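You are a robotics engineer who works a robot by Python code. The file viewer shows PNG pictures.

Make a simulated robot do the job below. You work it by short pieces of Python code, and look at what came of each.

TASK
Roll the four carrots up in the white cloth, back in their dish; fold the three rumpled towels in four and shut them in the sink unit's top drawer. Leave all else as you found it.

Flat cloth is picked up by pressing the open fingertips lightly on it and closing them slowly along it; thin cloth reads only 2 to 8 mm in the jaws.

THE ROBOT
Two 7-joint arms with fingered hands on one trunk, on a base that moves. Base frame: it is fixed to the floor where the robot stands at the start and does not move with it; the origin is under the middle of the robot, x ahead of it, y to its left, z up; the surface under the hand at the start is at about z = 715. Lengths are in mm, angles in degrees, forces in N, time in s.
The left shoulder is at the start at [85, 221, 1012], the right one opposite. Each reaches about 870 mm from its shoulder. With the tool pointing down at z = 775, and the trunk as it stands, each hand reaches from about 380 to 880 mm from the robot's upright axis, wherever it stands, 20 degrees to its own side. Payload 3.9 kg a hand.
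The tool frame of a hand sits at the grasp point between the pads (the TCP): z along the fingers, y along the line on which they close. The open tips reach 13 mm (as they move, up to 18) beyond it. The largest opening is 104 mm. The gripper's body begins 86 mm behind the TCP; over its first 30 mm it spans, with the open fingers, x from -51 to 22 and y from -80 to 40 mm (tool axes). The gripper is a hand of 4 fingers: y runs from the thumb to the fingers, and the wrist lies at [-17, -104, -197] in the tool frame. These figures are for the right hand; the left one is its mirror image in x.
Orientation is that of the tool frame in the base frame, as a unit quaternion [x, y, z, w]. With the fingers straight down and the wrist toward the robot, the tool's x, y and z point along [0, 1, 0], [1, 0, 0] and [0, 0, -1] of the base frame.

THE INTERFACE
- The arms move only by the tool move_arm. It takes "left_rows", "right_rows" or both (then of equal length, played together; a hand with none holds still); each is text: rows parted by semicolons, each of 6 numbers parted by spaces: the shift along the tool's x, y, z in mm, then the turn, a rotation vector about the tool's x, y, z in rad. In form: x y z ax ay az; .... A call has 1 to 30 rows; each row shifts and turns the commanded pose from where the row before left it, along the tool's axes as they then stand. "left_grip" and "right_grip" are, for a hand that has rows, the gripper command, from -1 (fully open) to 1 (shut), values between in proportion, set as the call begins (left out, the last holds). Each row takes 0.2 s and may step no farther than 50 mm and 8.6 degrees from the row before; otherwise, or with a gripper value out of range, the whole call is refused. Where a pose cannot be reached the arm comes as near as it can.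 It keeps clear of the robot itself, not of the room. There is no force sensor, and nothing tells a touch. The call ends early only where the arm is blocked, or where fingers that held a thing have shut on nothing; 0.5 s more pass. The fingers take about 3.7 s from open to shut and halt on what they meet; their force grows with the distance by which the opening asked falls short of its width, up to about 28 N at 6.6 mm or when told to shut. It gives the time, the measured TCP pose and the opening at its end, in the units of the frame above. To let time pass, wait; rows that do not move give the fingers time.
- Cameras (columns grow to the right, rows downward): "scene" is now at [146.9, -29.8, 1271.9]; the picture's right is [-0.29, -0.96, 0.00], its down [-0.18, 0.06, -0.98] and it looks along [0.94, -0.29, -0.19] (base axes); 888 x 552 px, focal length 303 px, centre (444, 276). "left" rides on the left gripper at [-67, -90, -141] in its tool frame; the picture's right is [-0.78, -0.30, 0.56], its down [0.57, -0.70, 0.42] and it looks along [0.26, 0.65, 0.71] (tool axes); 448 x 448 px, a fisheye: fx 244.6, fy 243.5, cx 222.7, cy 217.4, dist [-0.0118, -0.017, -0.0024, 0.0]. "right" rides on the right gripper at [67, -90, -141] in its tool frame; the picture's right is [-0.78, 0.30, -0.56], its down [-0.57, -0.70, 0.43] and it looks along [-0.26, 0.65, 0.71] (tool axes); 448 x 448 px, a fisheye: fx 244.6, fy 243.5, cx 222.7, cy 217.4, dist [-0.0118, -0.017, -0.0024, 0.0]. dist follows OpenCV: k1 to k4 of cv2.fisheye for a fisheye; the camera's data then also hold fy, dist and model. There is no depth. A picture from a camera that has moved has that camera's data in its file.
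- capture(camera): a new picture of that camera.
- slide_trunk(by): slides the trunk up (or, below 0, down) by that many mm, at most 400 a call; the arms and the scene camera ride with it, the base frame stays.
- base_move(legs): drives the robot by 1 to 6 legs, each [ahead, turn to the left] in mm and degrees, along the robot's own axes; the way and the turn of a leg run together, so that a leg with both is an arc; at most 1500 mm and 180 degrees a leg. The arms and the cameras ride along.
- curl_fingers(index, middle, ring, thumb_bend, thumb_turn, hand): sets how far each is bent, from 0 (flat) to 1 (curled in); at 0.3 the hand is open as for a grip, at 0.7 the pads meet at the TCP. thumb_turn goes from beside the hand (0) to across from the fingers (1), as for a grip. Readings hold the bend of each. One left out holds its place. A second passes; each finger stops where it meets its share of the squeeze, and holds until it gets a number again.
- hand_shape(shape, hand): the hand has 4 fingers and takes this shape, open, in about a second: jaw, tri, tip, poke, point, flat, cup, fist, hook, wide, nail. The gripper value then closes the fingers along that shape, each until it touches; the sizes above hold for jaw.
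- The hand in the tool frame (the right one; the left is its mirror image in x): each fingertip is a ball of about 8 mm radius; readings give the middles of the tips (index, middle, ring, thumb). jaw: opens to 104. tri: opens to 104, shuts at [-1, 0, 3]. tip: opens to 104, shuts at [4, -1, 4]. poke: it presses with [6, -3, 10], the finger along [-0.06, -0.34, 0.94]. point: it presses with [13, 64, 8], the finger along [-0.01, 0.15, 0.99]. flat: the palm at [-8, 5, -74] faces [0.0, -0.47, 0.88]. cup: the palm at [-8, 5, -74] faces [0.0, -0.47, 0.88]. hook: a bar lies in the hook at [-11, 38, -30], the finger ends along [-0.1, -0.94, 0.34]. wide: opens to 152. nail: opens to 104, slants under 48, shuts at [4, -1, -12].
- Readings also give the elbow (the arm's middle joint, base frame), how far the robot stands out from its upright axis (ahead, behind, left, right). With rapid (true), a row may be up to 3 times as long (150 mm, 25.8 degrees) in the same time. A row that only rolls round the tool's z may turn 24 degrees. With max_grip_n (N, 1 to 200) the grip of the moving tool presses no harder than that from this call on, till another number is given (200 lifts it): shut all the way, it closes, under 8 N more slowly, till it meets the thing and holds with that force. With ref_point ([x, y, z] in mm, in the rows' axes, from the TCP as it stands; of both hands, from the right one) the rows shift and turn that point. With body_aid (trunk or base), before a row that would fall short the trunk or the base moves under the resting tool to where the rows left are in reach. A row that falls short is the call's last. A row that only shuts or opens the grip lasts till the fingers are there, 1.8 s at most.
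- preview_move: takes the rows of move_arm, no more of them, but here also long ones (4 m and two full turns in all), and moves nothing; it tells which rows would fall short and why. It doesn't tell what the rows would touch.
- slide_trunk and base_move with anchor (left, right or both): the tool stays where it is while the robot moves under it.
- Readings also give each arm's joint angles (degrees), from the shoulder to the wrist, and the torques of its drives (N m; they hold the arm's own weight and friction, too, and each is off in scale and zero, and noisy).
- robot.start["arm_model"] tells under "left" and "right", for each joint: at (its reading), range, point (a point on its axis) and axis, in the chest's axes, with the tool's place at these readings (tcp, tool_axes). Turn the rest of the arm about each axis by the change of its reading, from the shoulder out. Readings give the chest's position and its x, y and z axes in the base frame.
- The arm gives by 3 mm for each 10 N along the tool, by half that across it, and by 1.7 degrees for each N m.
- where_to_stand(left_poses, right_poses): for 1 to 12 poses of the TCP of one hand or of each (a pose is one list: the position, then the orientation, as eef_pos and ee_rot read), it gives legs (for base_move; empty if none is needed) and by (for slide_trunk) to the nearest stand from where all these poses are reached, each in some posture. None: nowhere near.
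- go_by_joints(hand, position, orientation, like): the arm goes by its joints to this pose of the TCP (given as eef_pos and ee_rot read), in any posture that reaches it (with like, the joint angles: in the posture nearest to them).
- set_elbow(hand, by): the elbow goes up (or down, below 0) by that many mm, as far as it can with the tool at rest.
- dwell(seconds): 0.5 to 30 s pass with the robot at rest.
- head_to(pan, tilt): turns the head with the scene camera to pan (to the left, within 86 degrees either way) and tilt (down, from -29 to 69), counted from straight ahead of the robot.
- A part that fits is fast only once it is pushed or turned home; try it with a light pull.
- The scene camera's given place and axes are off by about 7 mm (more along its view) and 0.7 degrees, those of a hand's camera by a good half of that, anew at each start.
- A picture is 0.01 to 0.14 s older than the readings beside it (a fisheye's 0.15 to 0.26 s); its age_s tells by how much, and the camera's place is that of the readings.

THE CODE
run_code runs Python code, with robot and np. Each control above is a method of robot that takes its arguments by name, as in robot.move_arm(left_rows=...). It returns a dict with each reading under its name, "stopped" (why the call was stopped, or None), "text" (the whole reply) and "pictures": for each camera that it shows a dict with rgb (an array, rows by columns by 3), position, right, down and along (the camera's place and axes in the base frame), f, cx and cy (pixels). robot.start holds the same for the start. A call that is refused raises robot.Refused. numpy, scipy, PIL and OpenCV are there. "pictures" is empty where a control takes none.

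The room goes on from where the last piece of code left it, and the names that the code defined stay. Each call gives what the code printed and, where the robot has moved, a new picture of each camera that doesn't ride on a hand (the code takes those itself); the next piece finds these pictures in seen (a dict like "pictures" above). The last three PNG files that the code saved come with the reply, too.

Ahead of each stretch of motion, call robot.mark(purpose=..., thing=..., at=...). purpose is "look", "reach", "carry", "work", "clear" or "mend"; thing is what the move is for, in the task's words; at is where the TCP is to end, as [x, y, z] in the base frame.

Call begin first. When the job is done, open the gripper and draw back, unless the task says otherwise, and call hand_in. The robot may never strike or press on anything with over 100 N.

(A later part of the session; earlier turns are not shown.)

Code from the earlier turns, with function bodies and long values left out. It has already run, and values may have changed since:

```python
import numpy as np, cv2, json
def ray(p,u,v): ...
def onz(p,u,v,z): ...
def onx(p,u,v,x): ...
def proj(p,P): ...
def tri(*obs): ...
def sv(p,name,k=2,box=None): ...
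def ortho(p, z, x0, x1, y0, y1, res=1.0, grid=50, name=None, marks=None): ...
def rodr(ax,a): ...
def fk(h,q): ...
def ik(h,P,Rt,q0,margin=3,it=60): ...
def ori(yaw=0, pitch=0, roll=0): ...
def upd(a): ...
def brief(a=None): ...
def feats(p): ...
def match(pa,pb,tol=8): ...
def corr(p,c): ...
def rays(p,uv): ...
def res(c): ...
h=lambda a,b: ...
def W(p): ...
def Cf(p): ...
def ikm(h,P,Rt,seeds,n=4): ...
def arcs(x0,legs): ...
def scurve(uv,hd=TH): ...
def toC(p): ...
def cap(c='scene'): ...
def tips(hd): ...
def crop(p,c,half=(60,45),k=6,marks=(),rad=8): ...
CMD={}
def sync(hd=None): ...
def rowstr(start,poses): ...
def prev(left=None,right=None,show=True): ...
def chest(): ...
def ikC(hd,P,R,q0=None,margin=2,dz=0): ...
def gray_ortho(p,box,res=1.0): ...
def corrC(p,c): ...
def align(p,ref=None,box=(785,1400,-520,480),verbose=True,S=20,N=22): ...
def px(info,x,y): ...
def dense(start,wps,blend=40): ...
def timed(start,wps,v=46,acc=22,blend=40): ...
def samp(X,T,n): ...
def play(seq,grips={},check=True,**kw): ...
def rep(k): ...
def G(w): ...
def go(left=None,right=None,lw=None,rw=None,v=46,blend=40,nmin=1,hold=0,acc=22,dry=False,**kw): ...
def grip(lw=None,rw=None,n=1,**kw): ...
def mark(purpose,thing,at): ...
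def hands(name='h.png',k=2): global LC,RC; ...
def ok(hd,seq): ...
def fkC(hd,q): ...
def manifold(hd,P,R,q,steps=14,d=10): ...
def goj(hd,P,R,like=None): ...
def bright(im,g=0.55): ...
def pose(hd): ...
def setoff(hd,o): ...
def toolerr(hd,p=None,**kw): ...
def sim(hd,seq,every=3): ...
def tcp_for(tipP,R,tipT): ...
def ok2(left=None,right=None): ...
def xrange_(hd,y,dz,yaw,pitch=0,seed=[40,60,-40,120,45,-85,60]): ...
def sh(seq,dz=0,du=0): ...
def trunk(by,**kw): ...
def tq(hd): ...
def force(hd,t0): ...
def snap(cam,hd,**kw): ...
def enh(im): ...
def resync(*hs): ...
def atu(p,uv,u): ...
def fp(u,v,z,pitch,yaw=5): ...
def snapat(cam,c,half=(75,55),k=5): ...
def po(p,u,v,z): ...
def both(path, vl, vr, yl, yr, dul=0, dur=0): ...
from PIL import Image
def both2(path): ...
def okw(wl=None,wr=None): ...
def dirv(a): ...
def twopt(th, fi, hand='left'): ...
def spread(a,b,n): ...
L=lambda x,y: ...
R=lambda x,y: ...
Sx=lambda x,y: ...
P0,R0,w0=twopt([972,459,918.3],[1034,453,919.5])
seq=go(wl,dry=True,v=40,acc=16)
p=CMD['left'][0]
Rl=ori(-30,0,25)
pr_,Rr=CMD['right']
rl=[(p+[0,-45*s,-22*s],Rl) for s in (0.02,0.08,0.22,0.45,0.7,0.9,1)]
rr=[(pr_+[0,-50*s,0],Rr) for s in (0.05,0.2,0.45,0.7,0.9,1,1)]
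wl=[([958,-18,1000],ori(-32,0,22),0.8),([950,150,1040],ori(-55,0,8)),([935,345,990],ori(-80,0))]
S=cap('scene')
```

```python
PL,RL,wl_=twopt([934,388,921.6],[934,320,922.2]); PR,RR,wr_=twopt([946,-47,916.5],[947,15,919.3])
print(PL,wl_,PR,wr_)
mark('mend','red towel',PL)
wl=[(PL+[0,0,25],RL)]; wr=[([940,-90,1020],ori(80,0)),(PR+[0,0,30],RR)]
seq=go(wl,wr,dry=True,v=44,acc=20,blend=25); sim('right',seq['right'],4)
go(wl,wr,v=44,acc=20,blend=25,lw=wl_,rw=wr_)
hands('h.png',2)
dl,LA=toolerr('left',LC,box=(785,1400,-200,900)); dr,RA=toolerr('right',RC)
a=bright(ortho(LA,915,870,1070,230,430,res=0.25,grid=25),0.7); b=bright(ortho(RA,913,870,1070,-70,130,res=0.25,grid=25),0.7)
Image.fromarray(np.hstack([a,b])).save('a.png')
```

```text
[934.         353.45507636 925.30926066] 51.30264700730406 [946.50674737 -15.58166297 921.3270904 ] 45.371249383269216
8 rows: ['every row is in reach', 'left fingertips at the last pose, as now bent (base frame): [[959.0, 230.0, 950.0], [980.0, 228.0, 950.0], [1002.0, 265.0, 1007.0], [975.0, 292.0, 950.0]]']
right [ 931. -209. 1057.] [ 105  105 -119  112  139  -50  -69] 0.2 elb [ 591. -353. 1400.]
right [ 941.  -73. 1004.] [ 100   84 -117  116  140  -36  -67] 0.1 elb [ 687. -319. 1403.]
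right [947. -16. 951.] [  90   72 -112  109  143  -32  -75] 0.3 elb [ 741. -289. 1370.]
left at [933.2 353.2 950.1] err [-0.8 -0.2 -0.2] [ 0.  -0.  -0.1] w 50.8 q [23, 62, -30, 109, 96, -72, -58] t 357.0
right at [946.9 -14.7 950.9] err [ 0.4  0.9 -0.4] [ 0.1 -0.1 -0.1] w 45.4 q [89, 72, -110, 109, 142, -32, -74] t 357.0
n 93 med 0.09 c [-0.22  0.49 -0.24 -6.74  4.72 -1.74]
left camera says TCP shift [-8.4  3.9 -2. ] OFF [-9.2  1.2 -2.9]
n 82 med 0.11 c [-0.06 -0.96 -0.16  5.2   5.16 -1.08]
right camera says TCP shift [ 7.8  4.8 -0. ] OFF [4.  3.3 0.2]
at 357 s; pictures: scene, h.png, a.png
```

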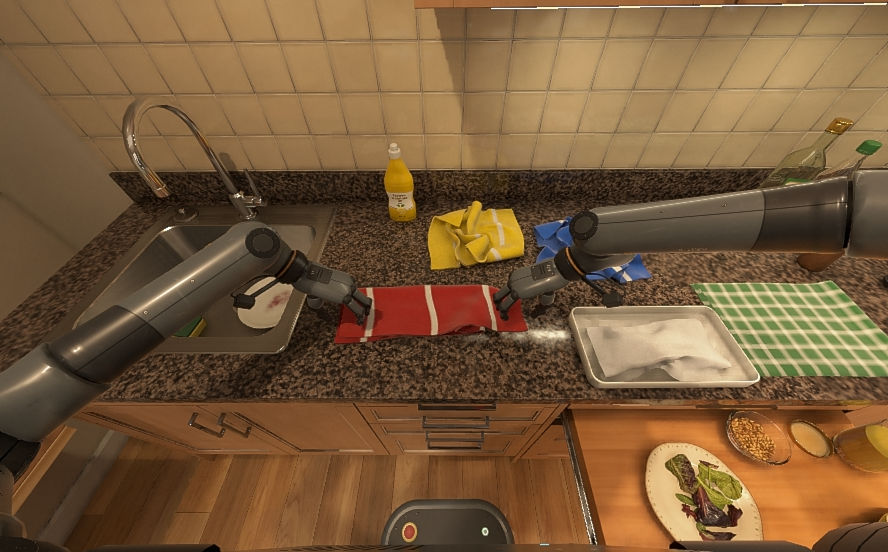

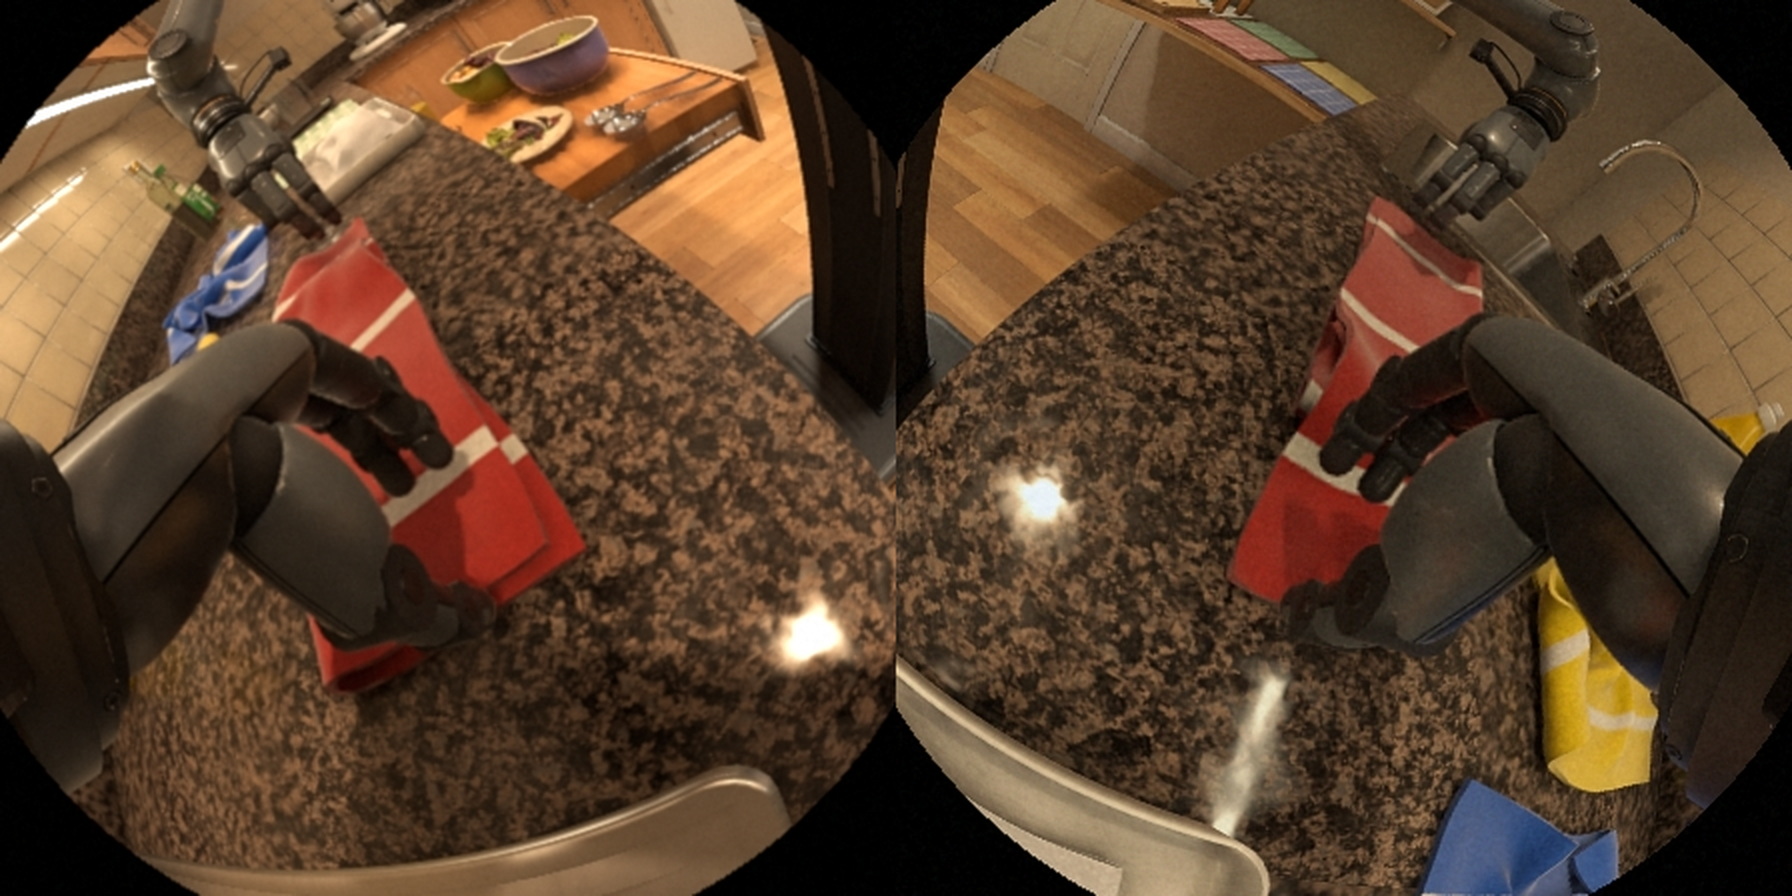

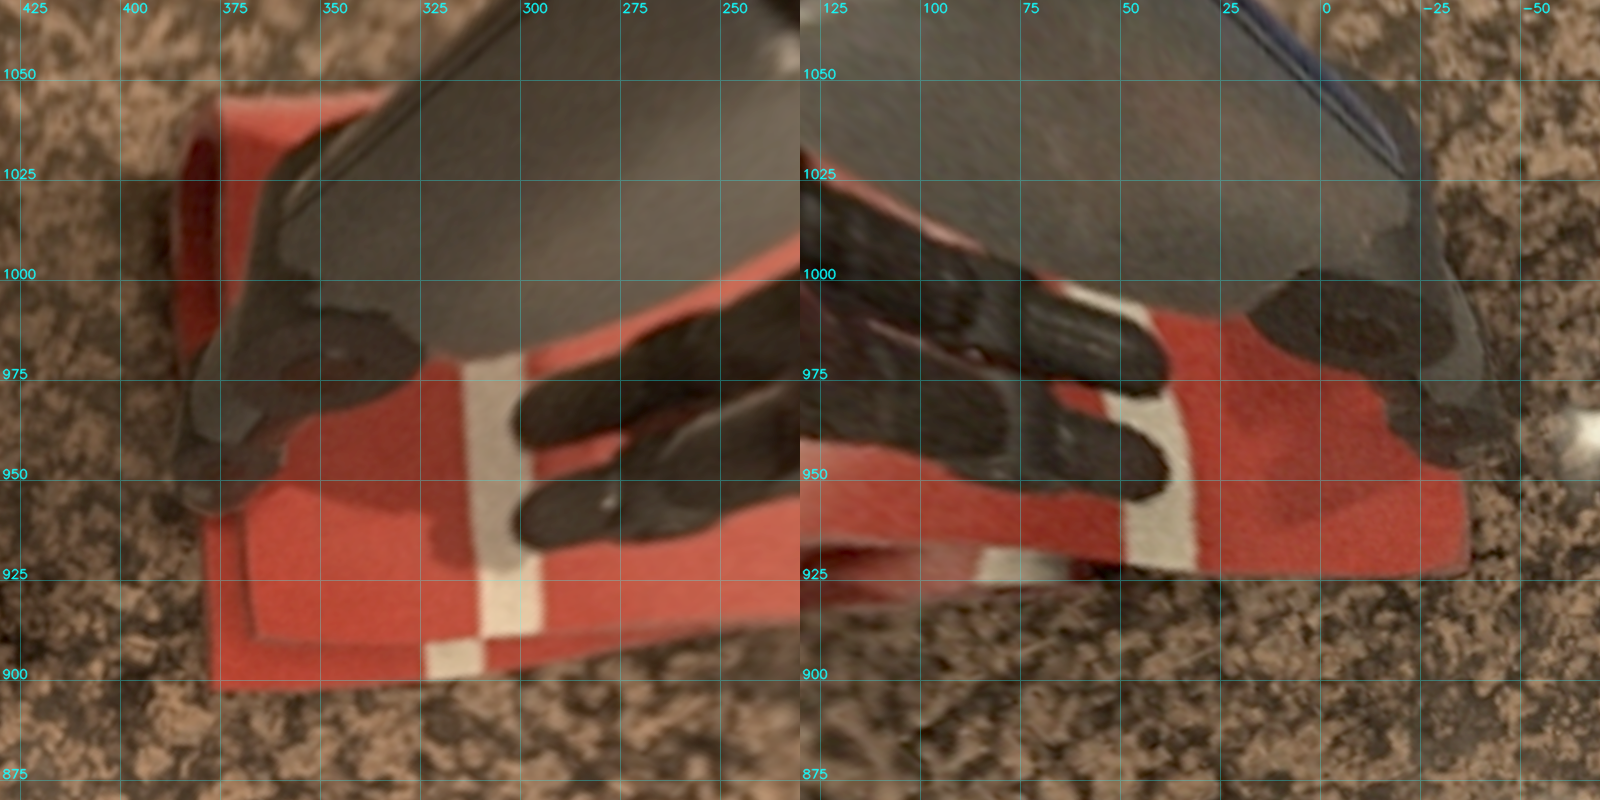

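```python
setoff('left',(-8.5,3.8,-2.7)); setoff('right',(7.5,4.8,0.1))
PL,RL,_=twopt([931,383,921.8],[931,315,922.2]); PR,RR,_=twopt([947,-46,915.8],[948,16,918.5])
go([(PL+[0,0,12],RL,0.5),(PL,RL,0.2)],[(PR+[0,0,12],RR,0.5),(PR,RR,0.2)],v=26,acc=12,blend=8)
print(tips('left').round(1),tips('right').round(1)); hands('h.png',2)
```

```text
left at [930.2 348.1 926.6] err [-0.8 -0.4  1.2] [-0.2 -0.  -0. ] w 50.8 q [22, 60, -32, 108, 94, -70, -58] t 358.2
right at [948.  -14.3 921.2] err [0.5 0.2 0.6] [ 0.2 -0.2 -0.1] w 45.4 q [85, 70, -109, 107, 141, -30, -76] t 358.2
[[919.6 314.5 923. ]
 [941.8 315.  922.9]
 [959.1 355.7 980.2]
 [930.4 382.4 923.2]] [[938.5  15.9 918.5]
 [959.9  16.2 919.4]
 [977.2 -24.6 974.6]
 [947.5 -46.4 916. ]]
at 358 s; pictures: scene, h.png
```

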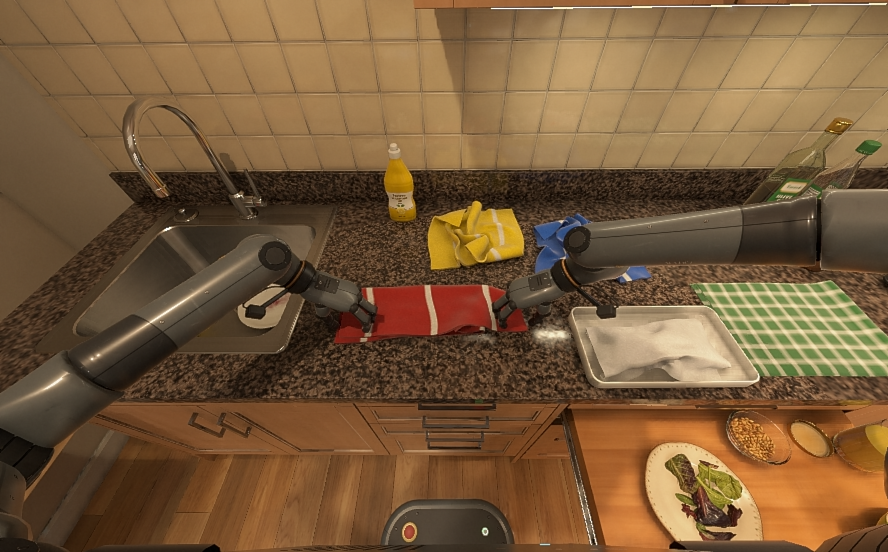

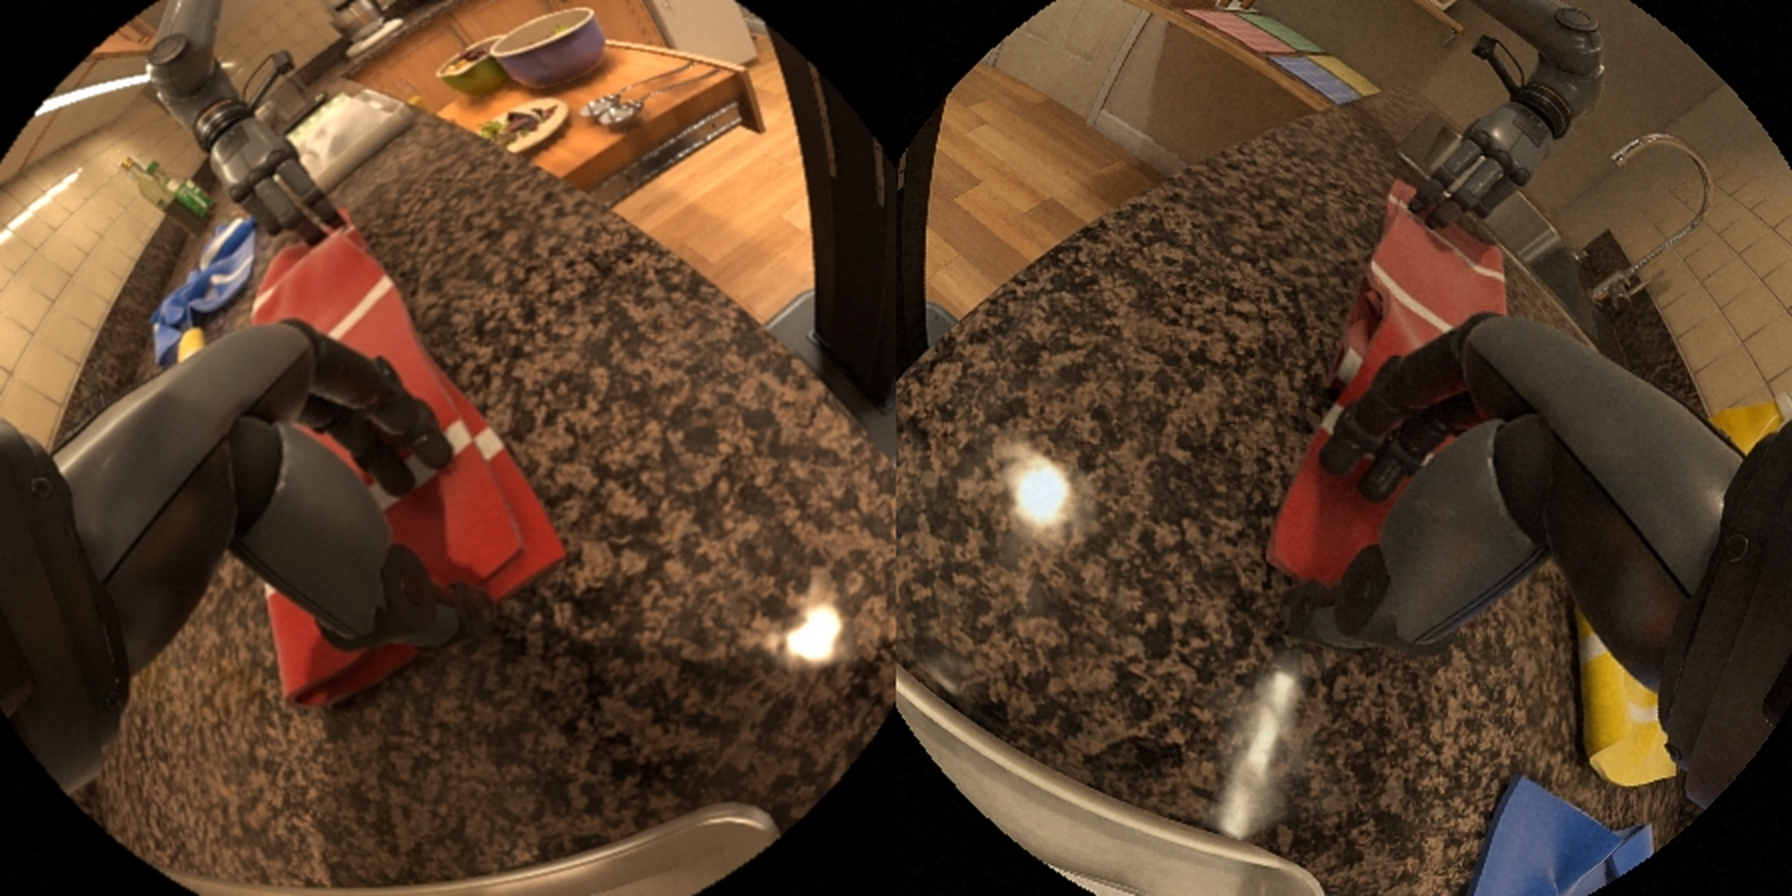

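```python
RL2=ori(-90,1.3); PR[2]-=1.3; PL[2]-=0.2
s=np.clip((np.arange(1,14)-0.3)/11.5,0,1); s2=np.clip((np.arange(1,14)-0.3)/10.3,0,1)
play({'left':[(PL+[0,-24*a,0],RL2) for a in s],'right':[(PR+[0,21*a,0],RR) for a in s2]},{'left':G(0),'right':G(0)},check=False,max_grip_n=7)
hands('h0.png',2)
pl,pr=CMD['left'][0],CMD['right'][0]
go([(pl+[8,-1,35],RL2)],[(pr+[4,1,39],RR)],v=12,acc=7,lw=0,rw=0,max_grip_n=200)
hands('h.png',2)
```

```text
left at [930.2 325.  926.5] err [-0.8  0.5  1.3] [-0.1 -0.2 -0.1] w 0.0 q [23, 58, -33, 109, 91, -69, -56] t 361.3
right at [947.7   6.8 920.9] err [0.2 0.4 1.6] [-0.1 -0.3 -0.1] w 0.0 q [87, 67, -111, 107, 141, -28, -73] t 361.3
left at [938.  322.6 959.9] err [-1.  -0.9 -0.3] [-0.2 -0.1 -0. ] w 0.0 q [26, 59, -31, 110, 94, -71, -53] t 362.8
right at [951.9   7.7 957.9] err [ 0.4  0.3 -0.4] [-0.1 -0.2 -0.1] w 0.0 q [92, 70, -112, 110, 141, -30, -70] t 362.8
at 363 s; pictures: scene, h0.png, h.png
```

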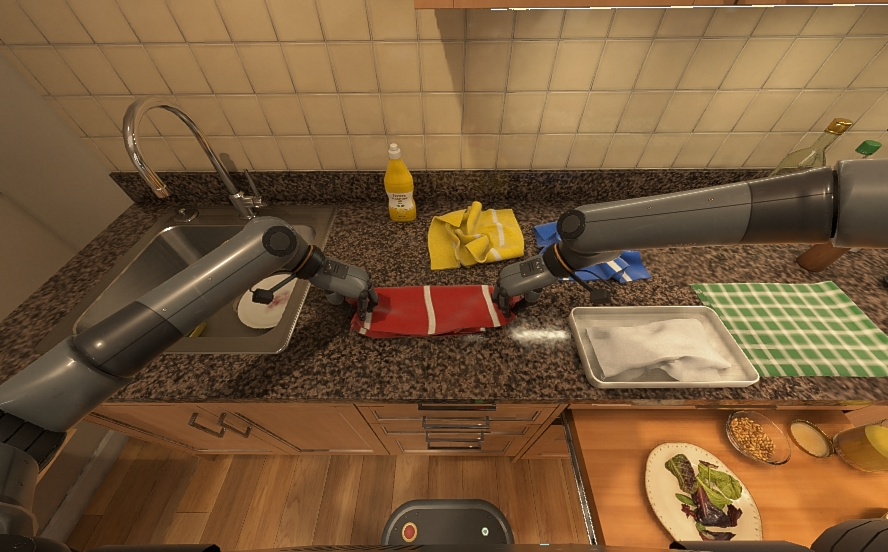

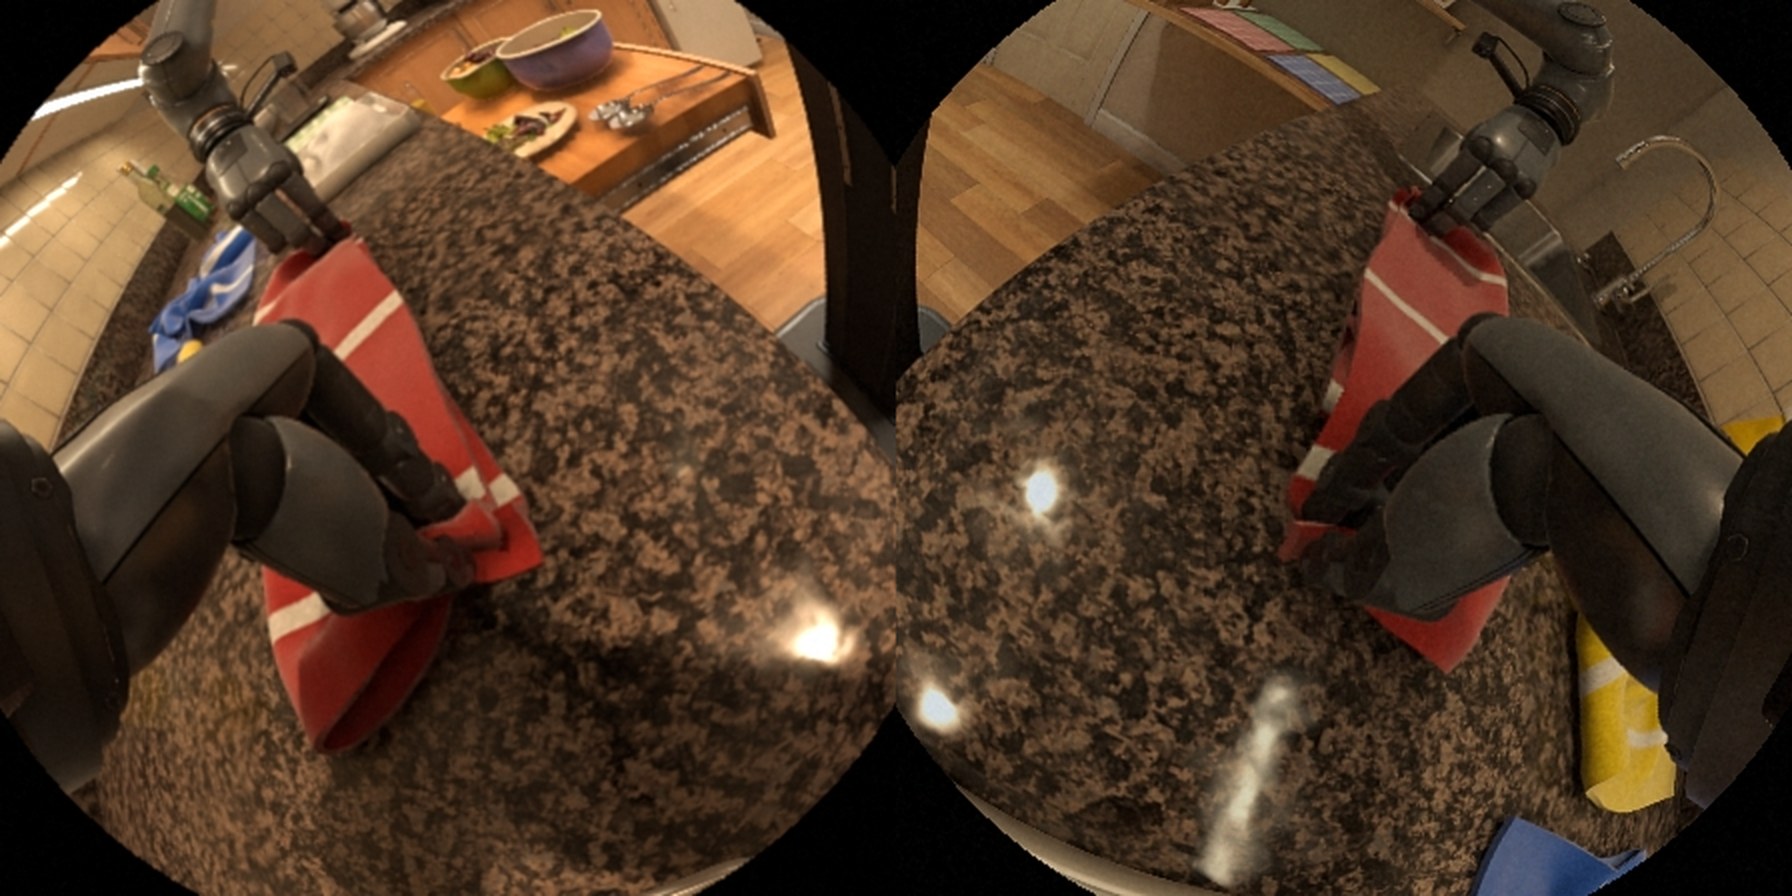

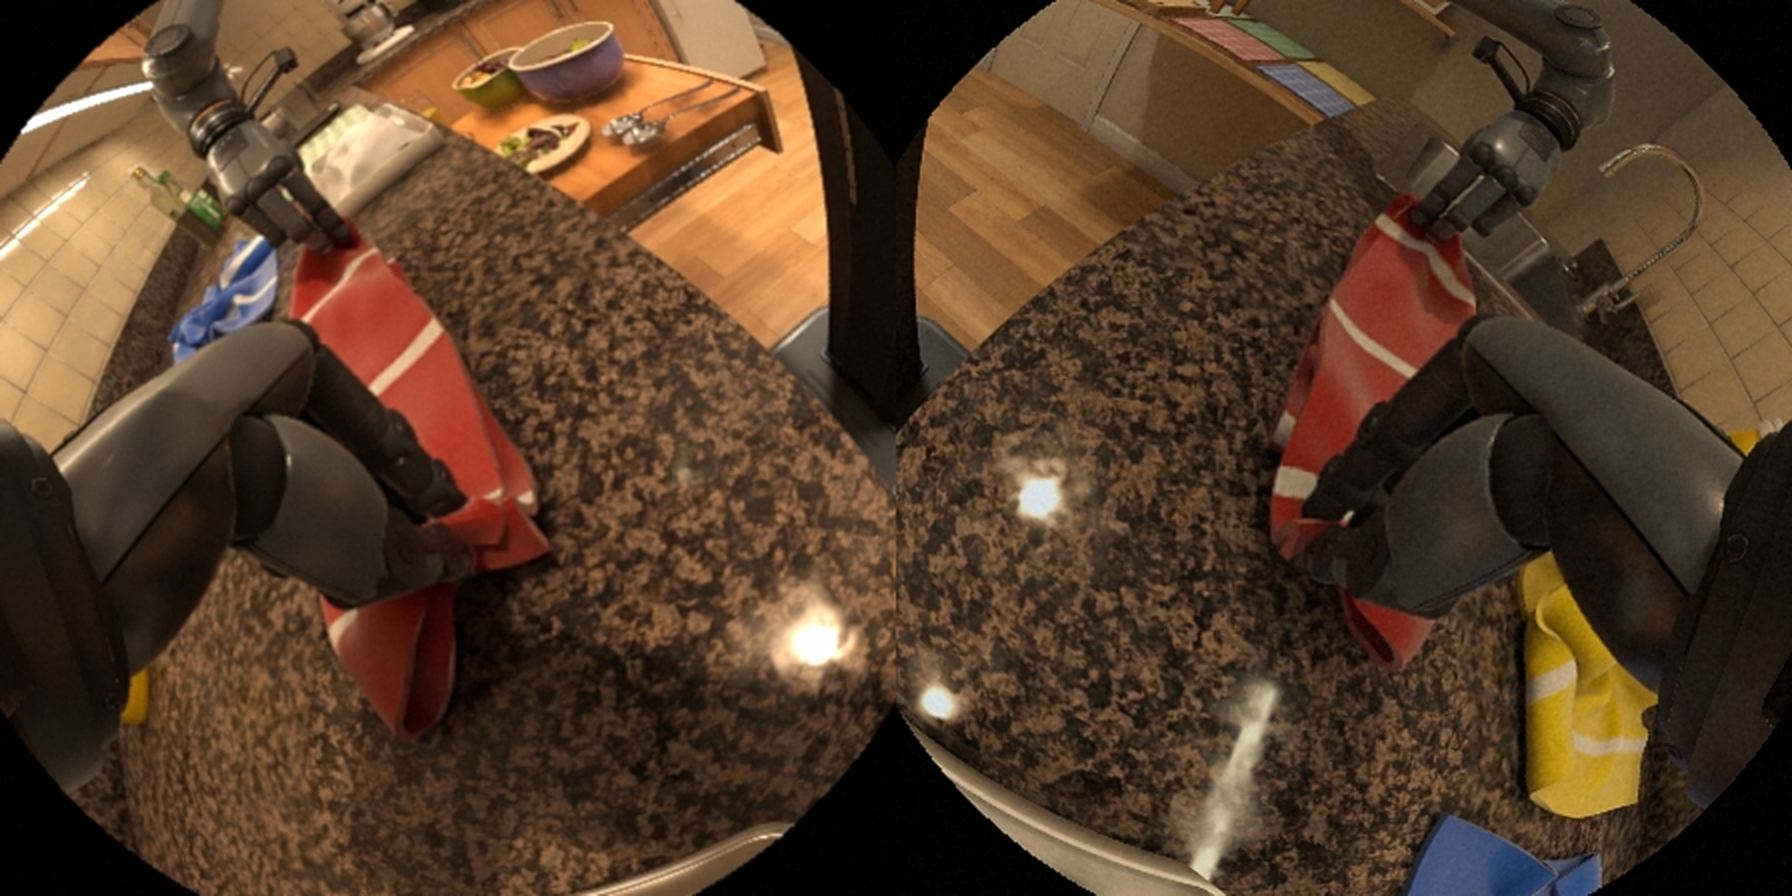

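```python
wl=[([960,310,1060],ori(-85,0)),([935,275,1200],ori(-80,0))]; wr=[([960,-12,1060],ori(85,0)),([935,-50,1200],ori(80,0))]
seq=go(wl,wr,dry=True,v=36,acc=14); sim('right',seq['right'],4); sim('left',seq['left'],4)
go(wl,wr,v=36,acc=14)
S=cap('scene'); hands('h.png',2)
Image.fromarray(bright(crop(S,[935,110,1080],half=(170,105),k=5)[0],0.7)).save('b.png')
```

```text
10 rows: ['every row is in reach', 'left fingertips at the last pose, as now bent (base frame): [[957.0, 174.0, 1197.0], [975.0, 174.0, 1198.0], [993.0, 187.0, 1266.0], [963.0, 192.0, 1198.0]]']
right [952.   6. 967.] [  93   71 -112  111  141  -31  -69] 0.1 elb [ 745. -282. 1378.]
right [ 956.  -18. 1081.] [ 111   82 -116  118  139  -41  -56] 0.0 elb [ 693. -301. 1433.]
right [ 936.  -48. 1192.] [ 124   95 -114  122  140  -55  -47] 0.0 elb [ 626. -328. 1444.]
right [ 935.  -50. 1200.] [ 125   96 -114  122  140  -56  -46] 0.1 elb [ 622. -329. 1444.]
left [941. 322. 968.] [ 27  59 -31 111  94 -72 -52] 0.1 elb [ 653.  591. 1167.]
left [ 956.  305. 1081.] [ 36  62 -26 115  97 -78 -36] 0.0 elb [ 681.  593. 1203.]
left [ 936.  277. 1192.] [ 46  64 -21 120 103 -84 -20] 0.0 elb [ 704.  590. 1242.]
left [ 935.  275. 1200.] [ 47  64 -20 121 104 -84 -19] 0.1 elb [ 706.  590. 1246.]
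left at [ 933.5  274.7 1199.7] err [-1.5 -0.3 -0.3] [-0.   0.1 -0.3] w 0.0 q [48, 64, -21, 121, 104, -84, -19] t 365.2
right at [ 935.3  -49.4 1200.2] err [0.3 0.6 0.2] [-0.3  0.1  0.3] w 0.0 q [124, 96, -112, 122, 140, -57, -46] t 365.2
at 367 s; pictures: scene, h.png, b.png
```

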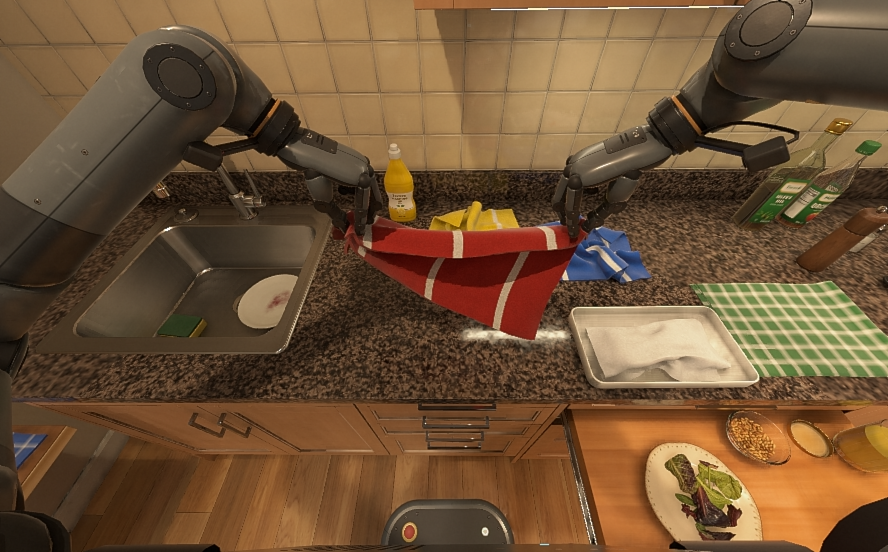

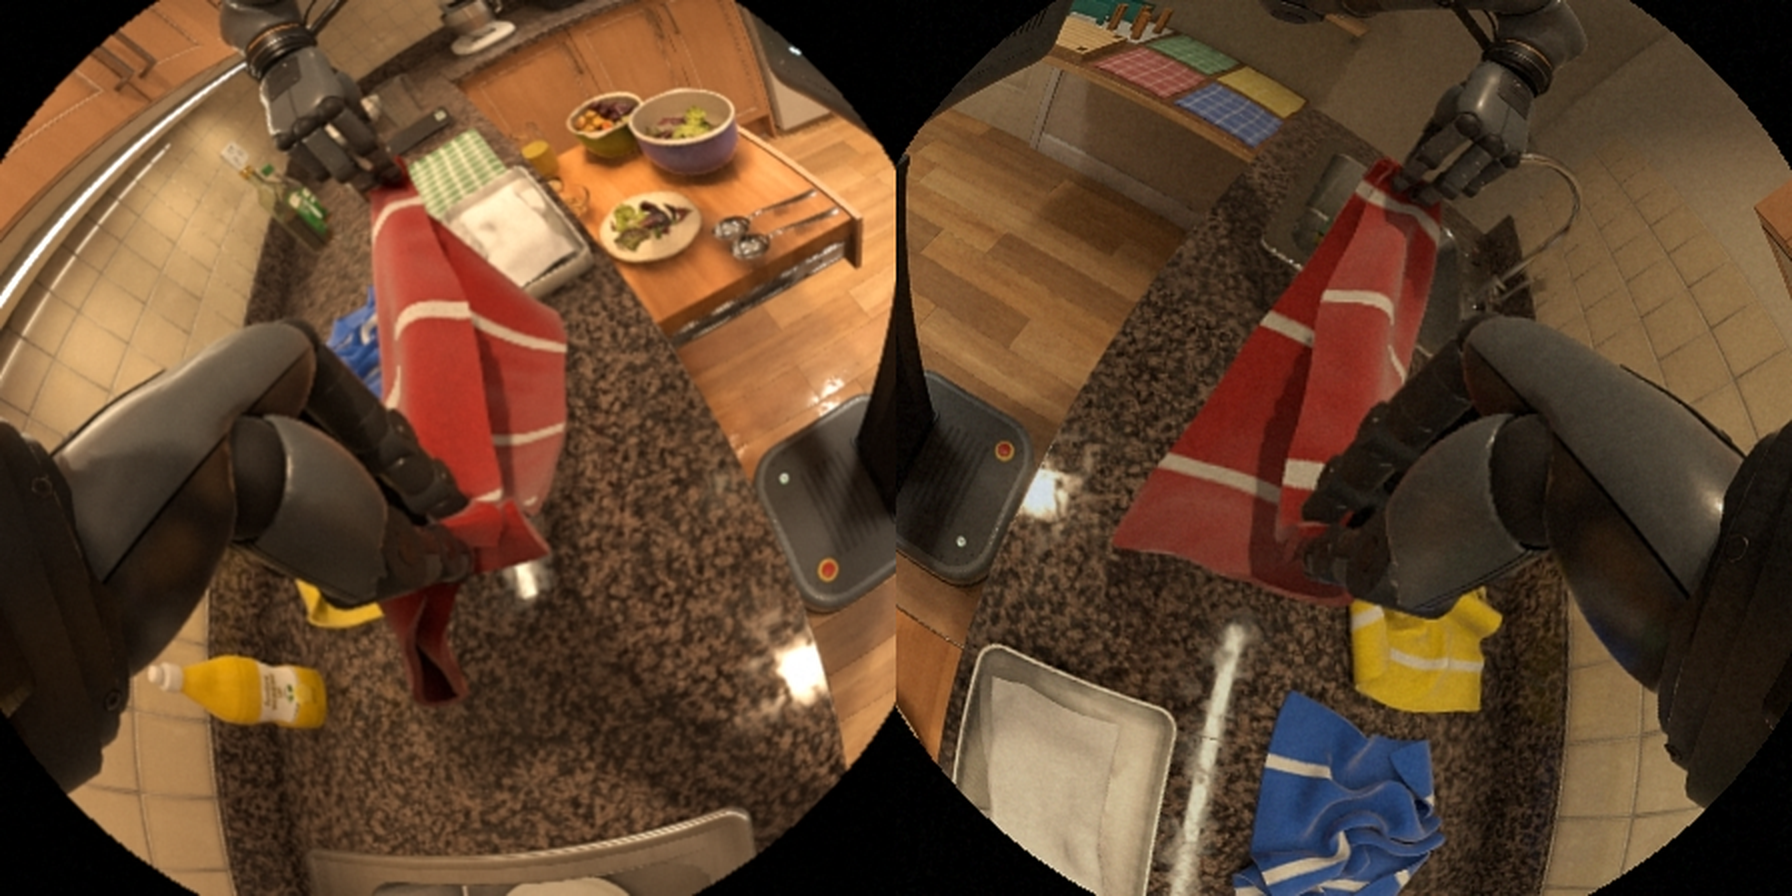

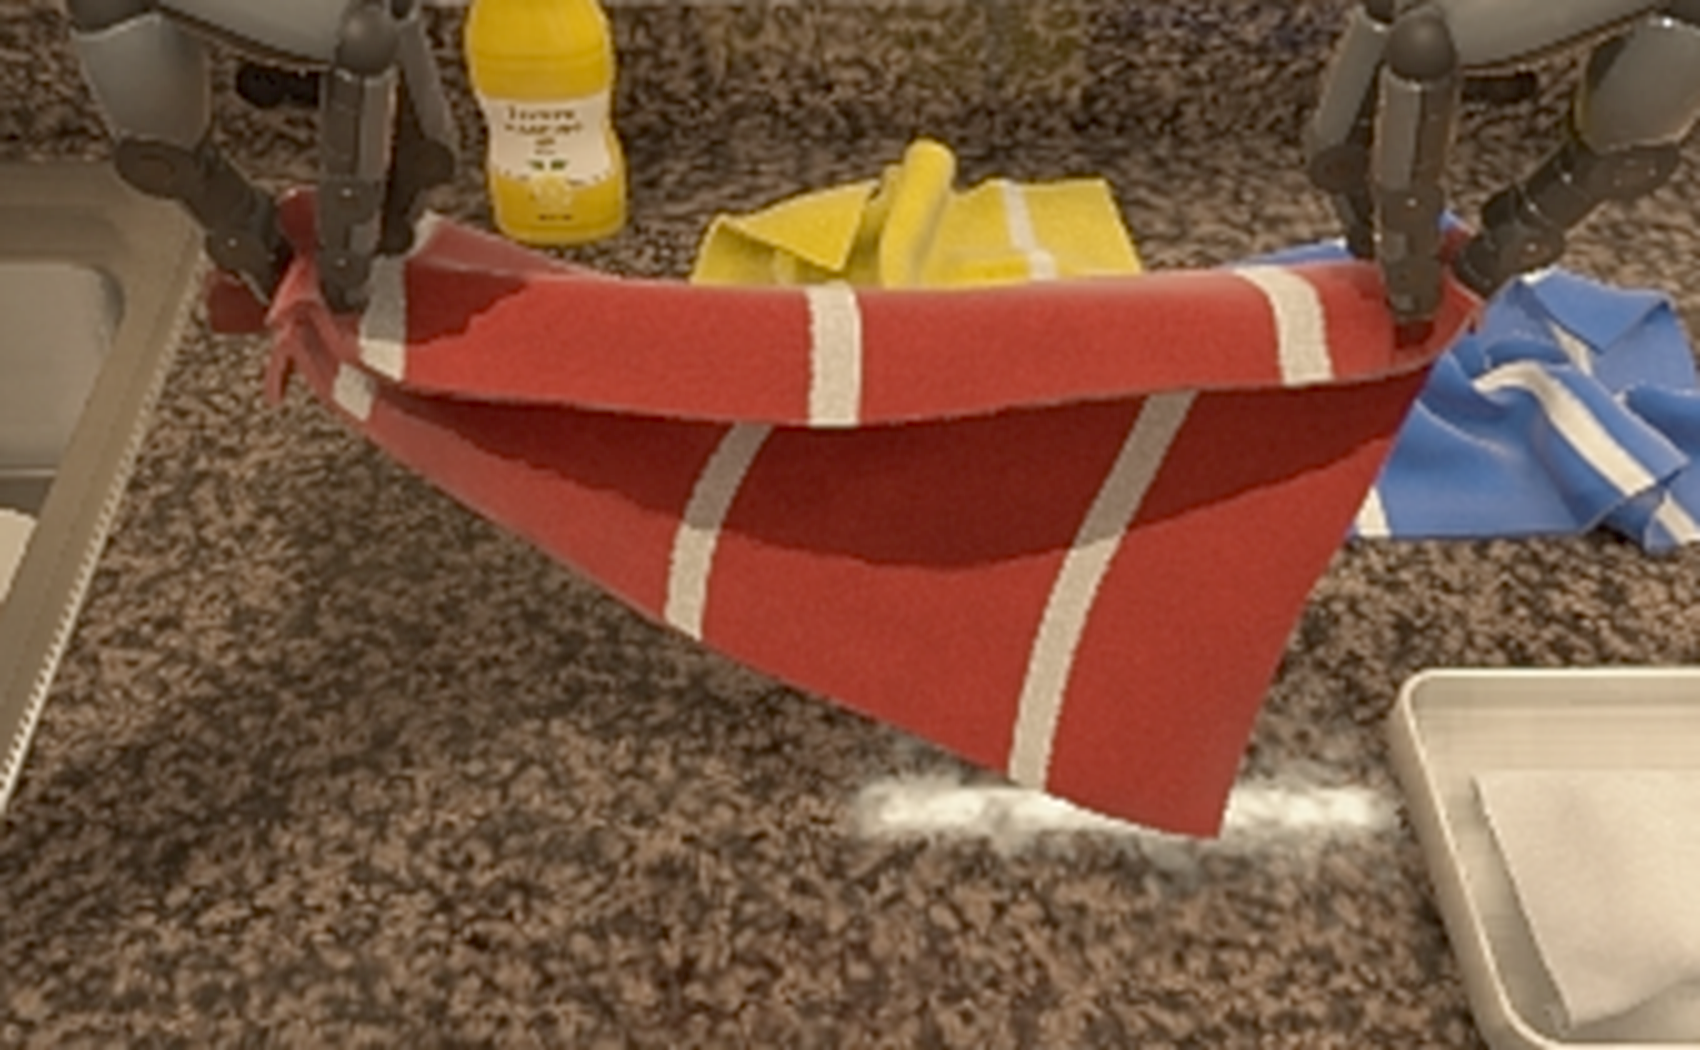

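```python
im,info=crop(S,[935,110,1080],half=(170,105),k=5)
print('corner',tri((S,*px(info,1218,838)),(RC,*h(1112-896,545))))
print('stripe R',tri((S,*px(info,1028,785)),(RC,*h(1163-896,460)),(LC,*h(566,348))))
print('stripe M',tri((S,*px(info,685,632)),(RC,*h(1266-896,318)),(LC,*h(565,428))))
print('loop bottom',tri((S,*px(info,215,310)),(LC,*h(438,700))))
print('top mid',tri((S,*px(info,835,423)),(RC,*h(1322-896,297)),(LC,*h(470,311))))
```

```text
corner (array([865.9, -28.6, 979. ]), [3.4, 3.4])
stripe R (array([883.7,  43.7, 998.5]), [3.4, 10.0, 12.9])
stripe M (array([ 903.1,  168.4, 1066.6]), [2.7, 7.8, 10.0])
loop bottom (array([ 988.8,  329. , 1144. ]), [6.6, 6.6])
top mid (array([ 915.5,  119. , 1154.9]), [0.9, 7.9, 8.4])
at 367 s; pictures: none, as the robot has not moved
```

```python
mark('work','red towel',[1085,68,1025])
wl=[([940,292,1140],ori(-80,0)),([1010,385,1035],ori(-78,0))]; wr=[([948,-33,1138],ori(80,0)),([1085,68,1025],ori(88,0))]
seq=go(wl,wr,dry=True,v=30,acc=14); sim('right',seq['right'],4)
go(wl,wr,v=30,acc=14)
S=cap('scene'); hands('h.png',2)
ortho(S,911,780,1200,-140,500,res=0.5,grid=50,name='o.png');
```

```text
11 rows: ['every row is in reach', 'left fingertips at the last pose, as now bent (base frame): [[1043.0, 276.0, 1032.0], [1061.0, 277.0, 1033.0], [1079.0, 290.0, 1101.0], [1049.0, 295.0, 1033.0]]']
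right [ 937.  -48. 1191.] [ 123   95 -113  122  139  -55  -46] 0.1 elb [ 626. -329. 1443.]
right [ 985.   -5. 1107.] [ 112   78 -113  112  141  -43  -53] 0.0 elb [ 707. -288. 1439.]
right [1063.   52. 1043.] [  98   56 -105   87  144  -45  -62] 0.1 elb [ 792. -217. 1389.]
right [1085.   68. 1025.] [  95   49 -102   78  144  -47  -65] 0.4 elb [ 810. -194. 1367.]
left at [1009.5  384.6 1034.3] err [-0.5 -0.4 -0.7] [ 0.   0.  -0.2] w 0.0 q [35, 61, -26, 100, 97, -77, -47] t 370.2
right at [1084.8   68.7 1023.9] err [-0.2  0.7 -1.1] [-0.1 -0.1 -0.1] w 0.0 q [93, 50, -100, 79, 141, -48, -63] t 370.2
at 370 s; pictures: scene, h.png, o.png
```

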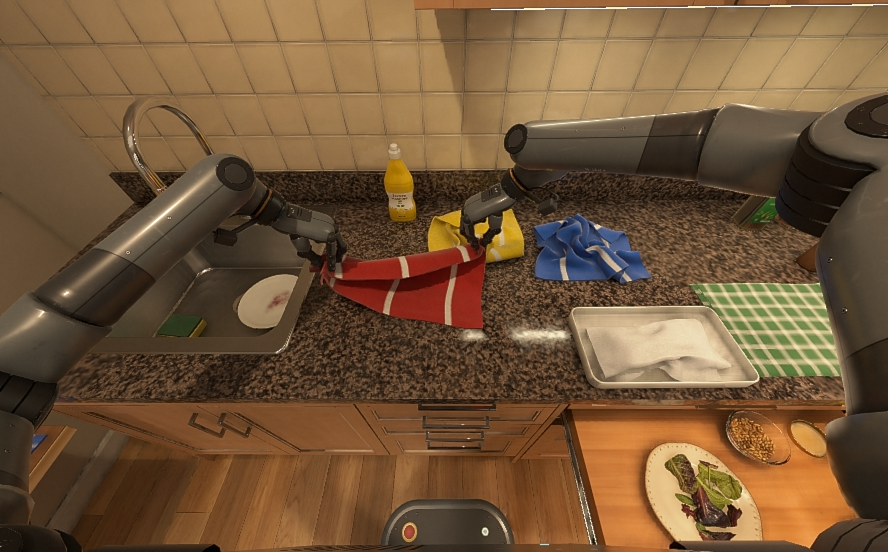

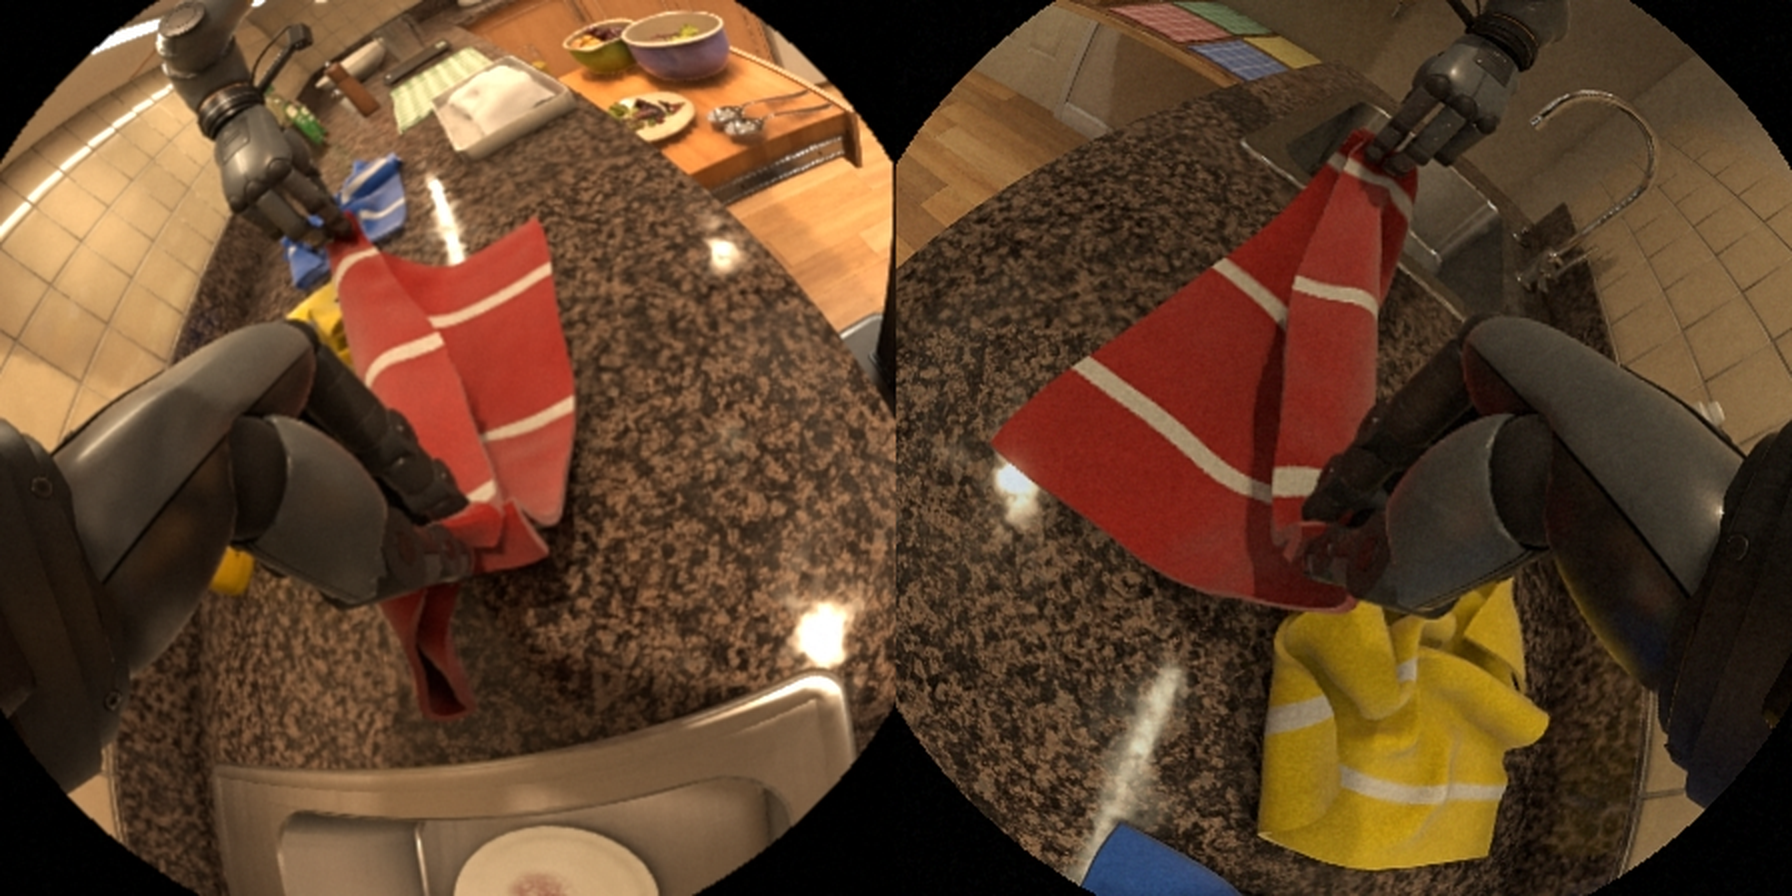

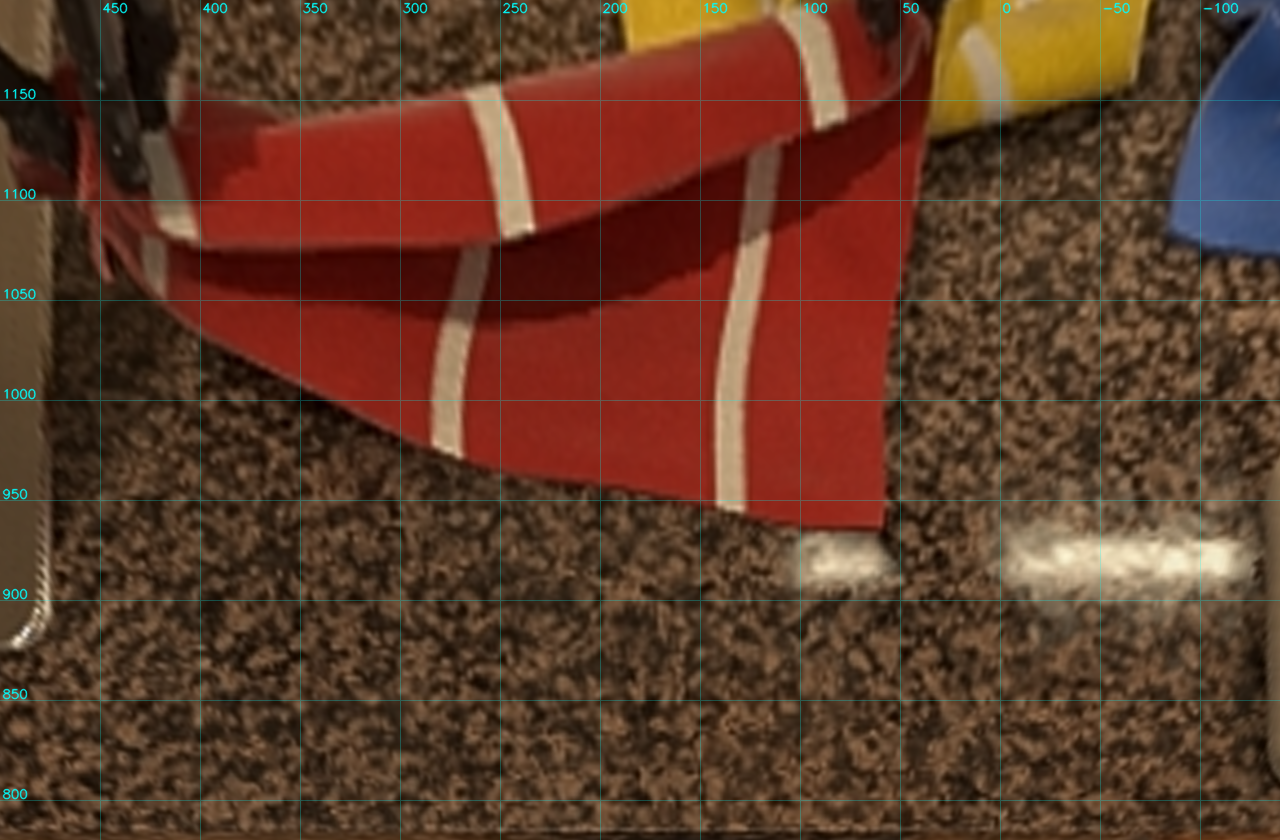

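```python
wl=[([995,420,1000],ori(-88,0)),([983,428,965],ori(-93,0),0.7),([982,429,944],ori(-93,0),0.5)]
wr=[([1015,95,1012],ori(88,0)),([962,103,972],ori(87,0),0.7),([957,103,944],ori(87,0),0.5)]
go(wl,wr,v=22,acc=10,blend=25)
S=cap('scene'); hands('h.png',2)
ortho(S,913,780,1200,-100,540,res=0.5,grid=50,name='o.png');
```

```text
left at [981.3 428.4 943.7] err [-0.7 -0.6 -0.3] [0.1 0.2 0.1] w 0.0 q [30, 58, -28, 90, 99, -81, -72] t 373.4
right at [957.2 103.2 943.6] err [ 0.2  0.2 -0.4] [ 0.2 -0.2  0.2] w 0.0 q [97, 53, -115, 109, 128, -19, -47] t 373.4
at 374 s; pictures: scene, h.png, o.png
```

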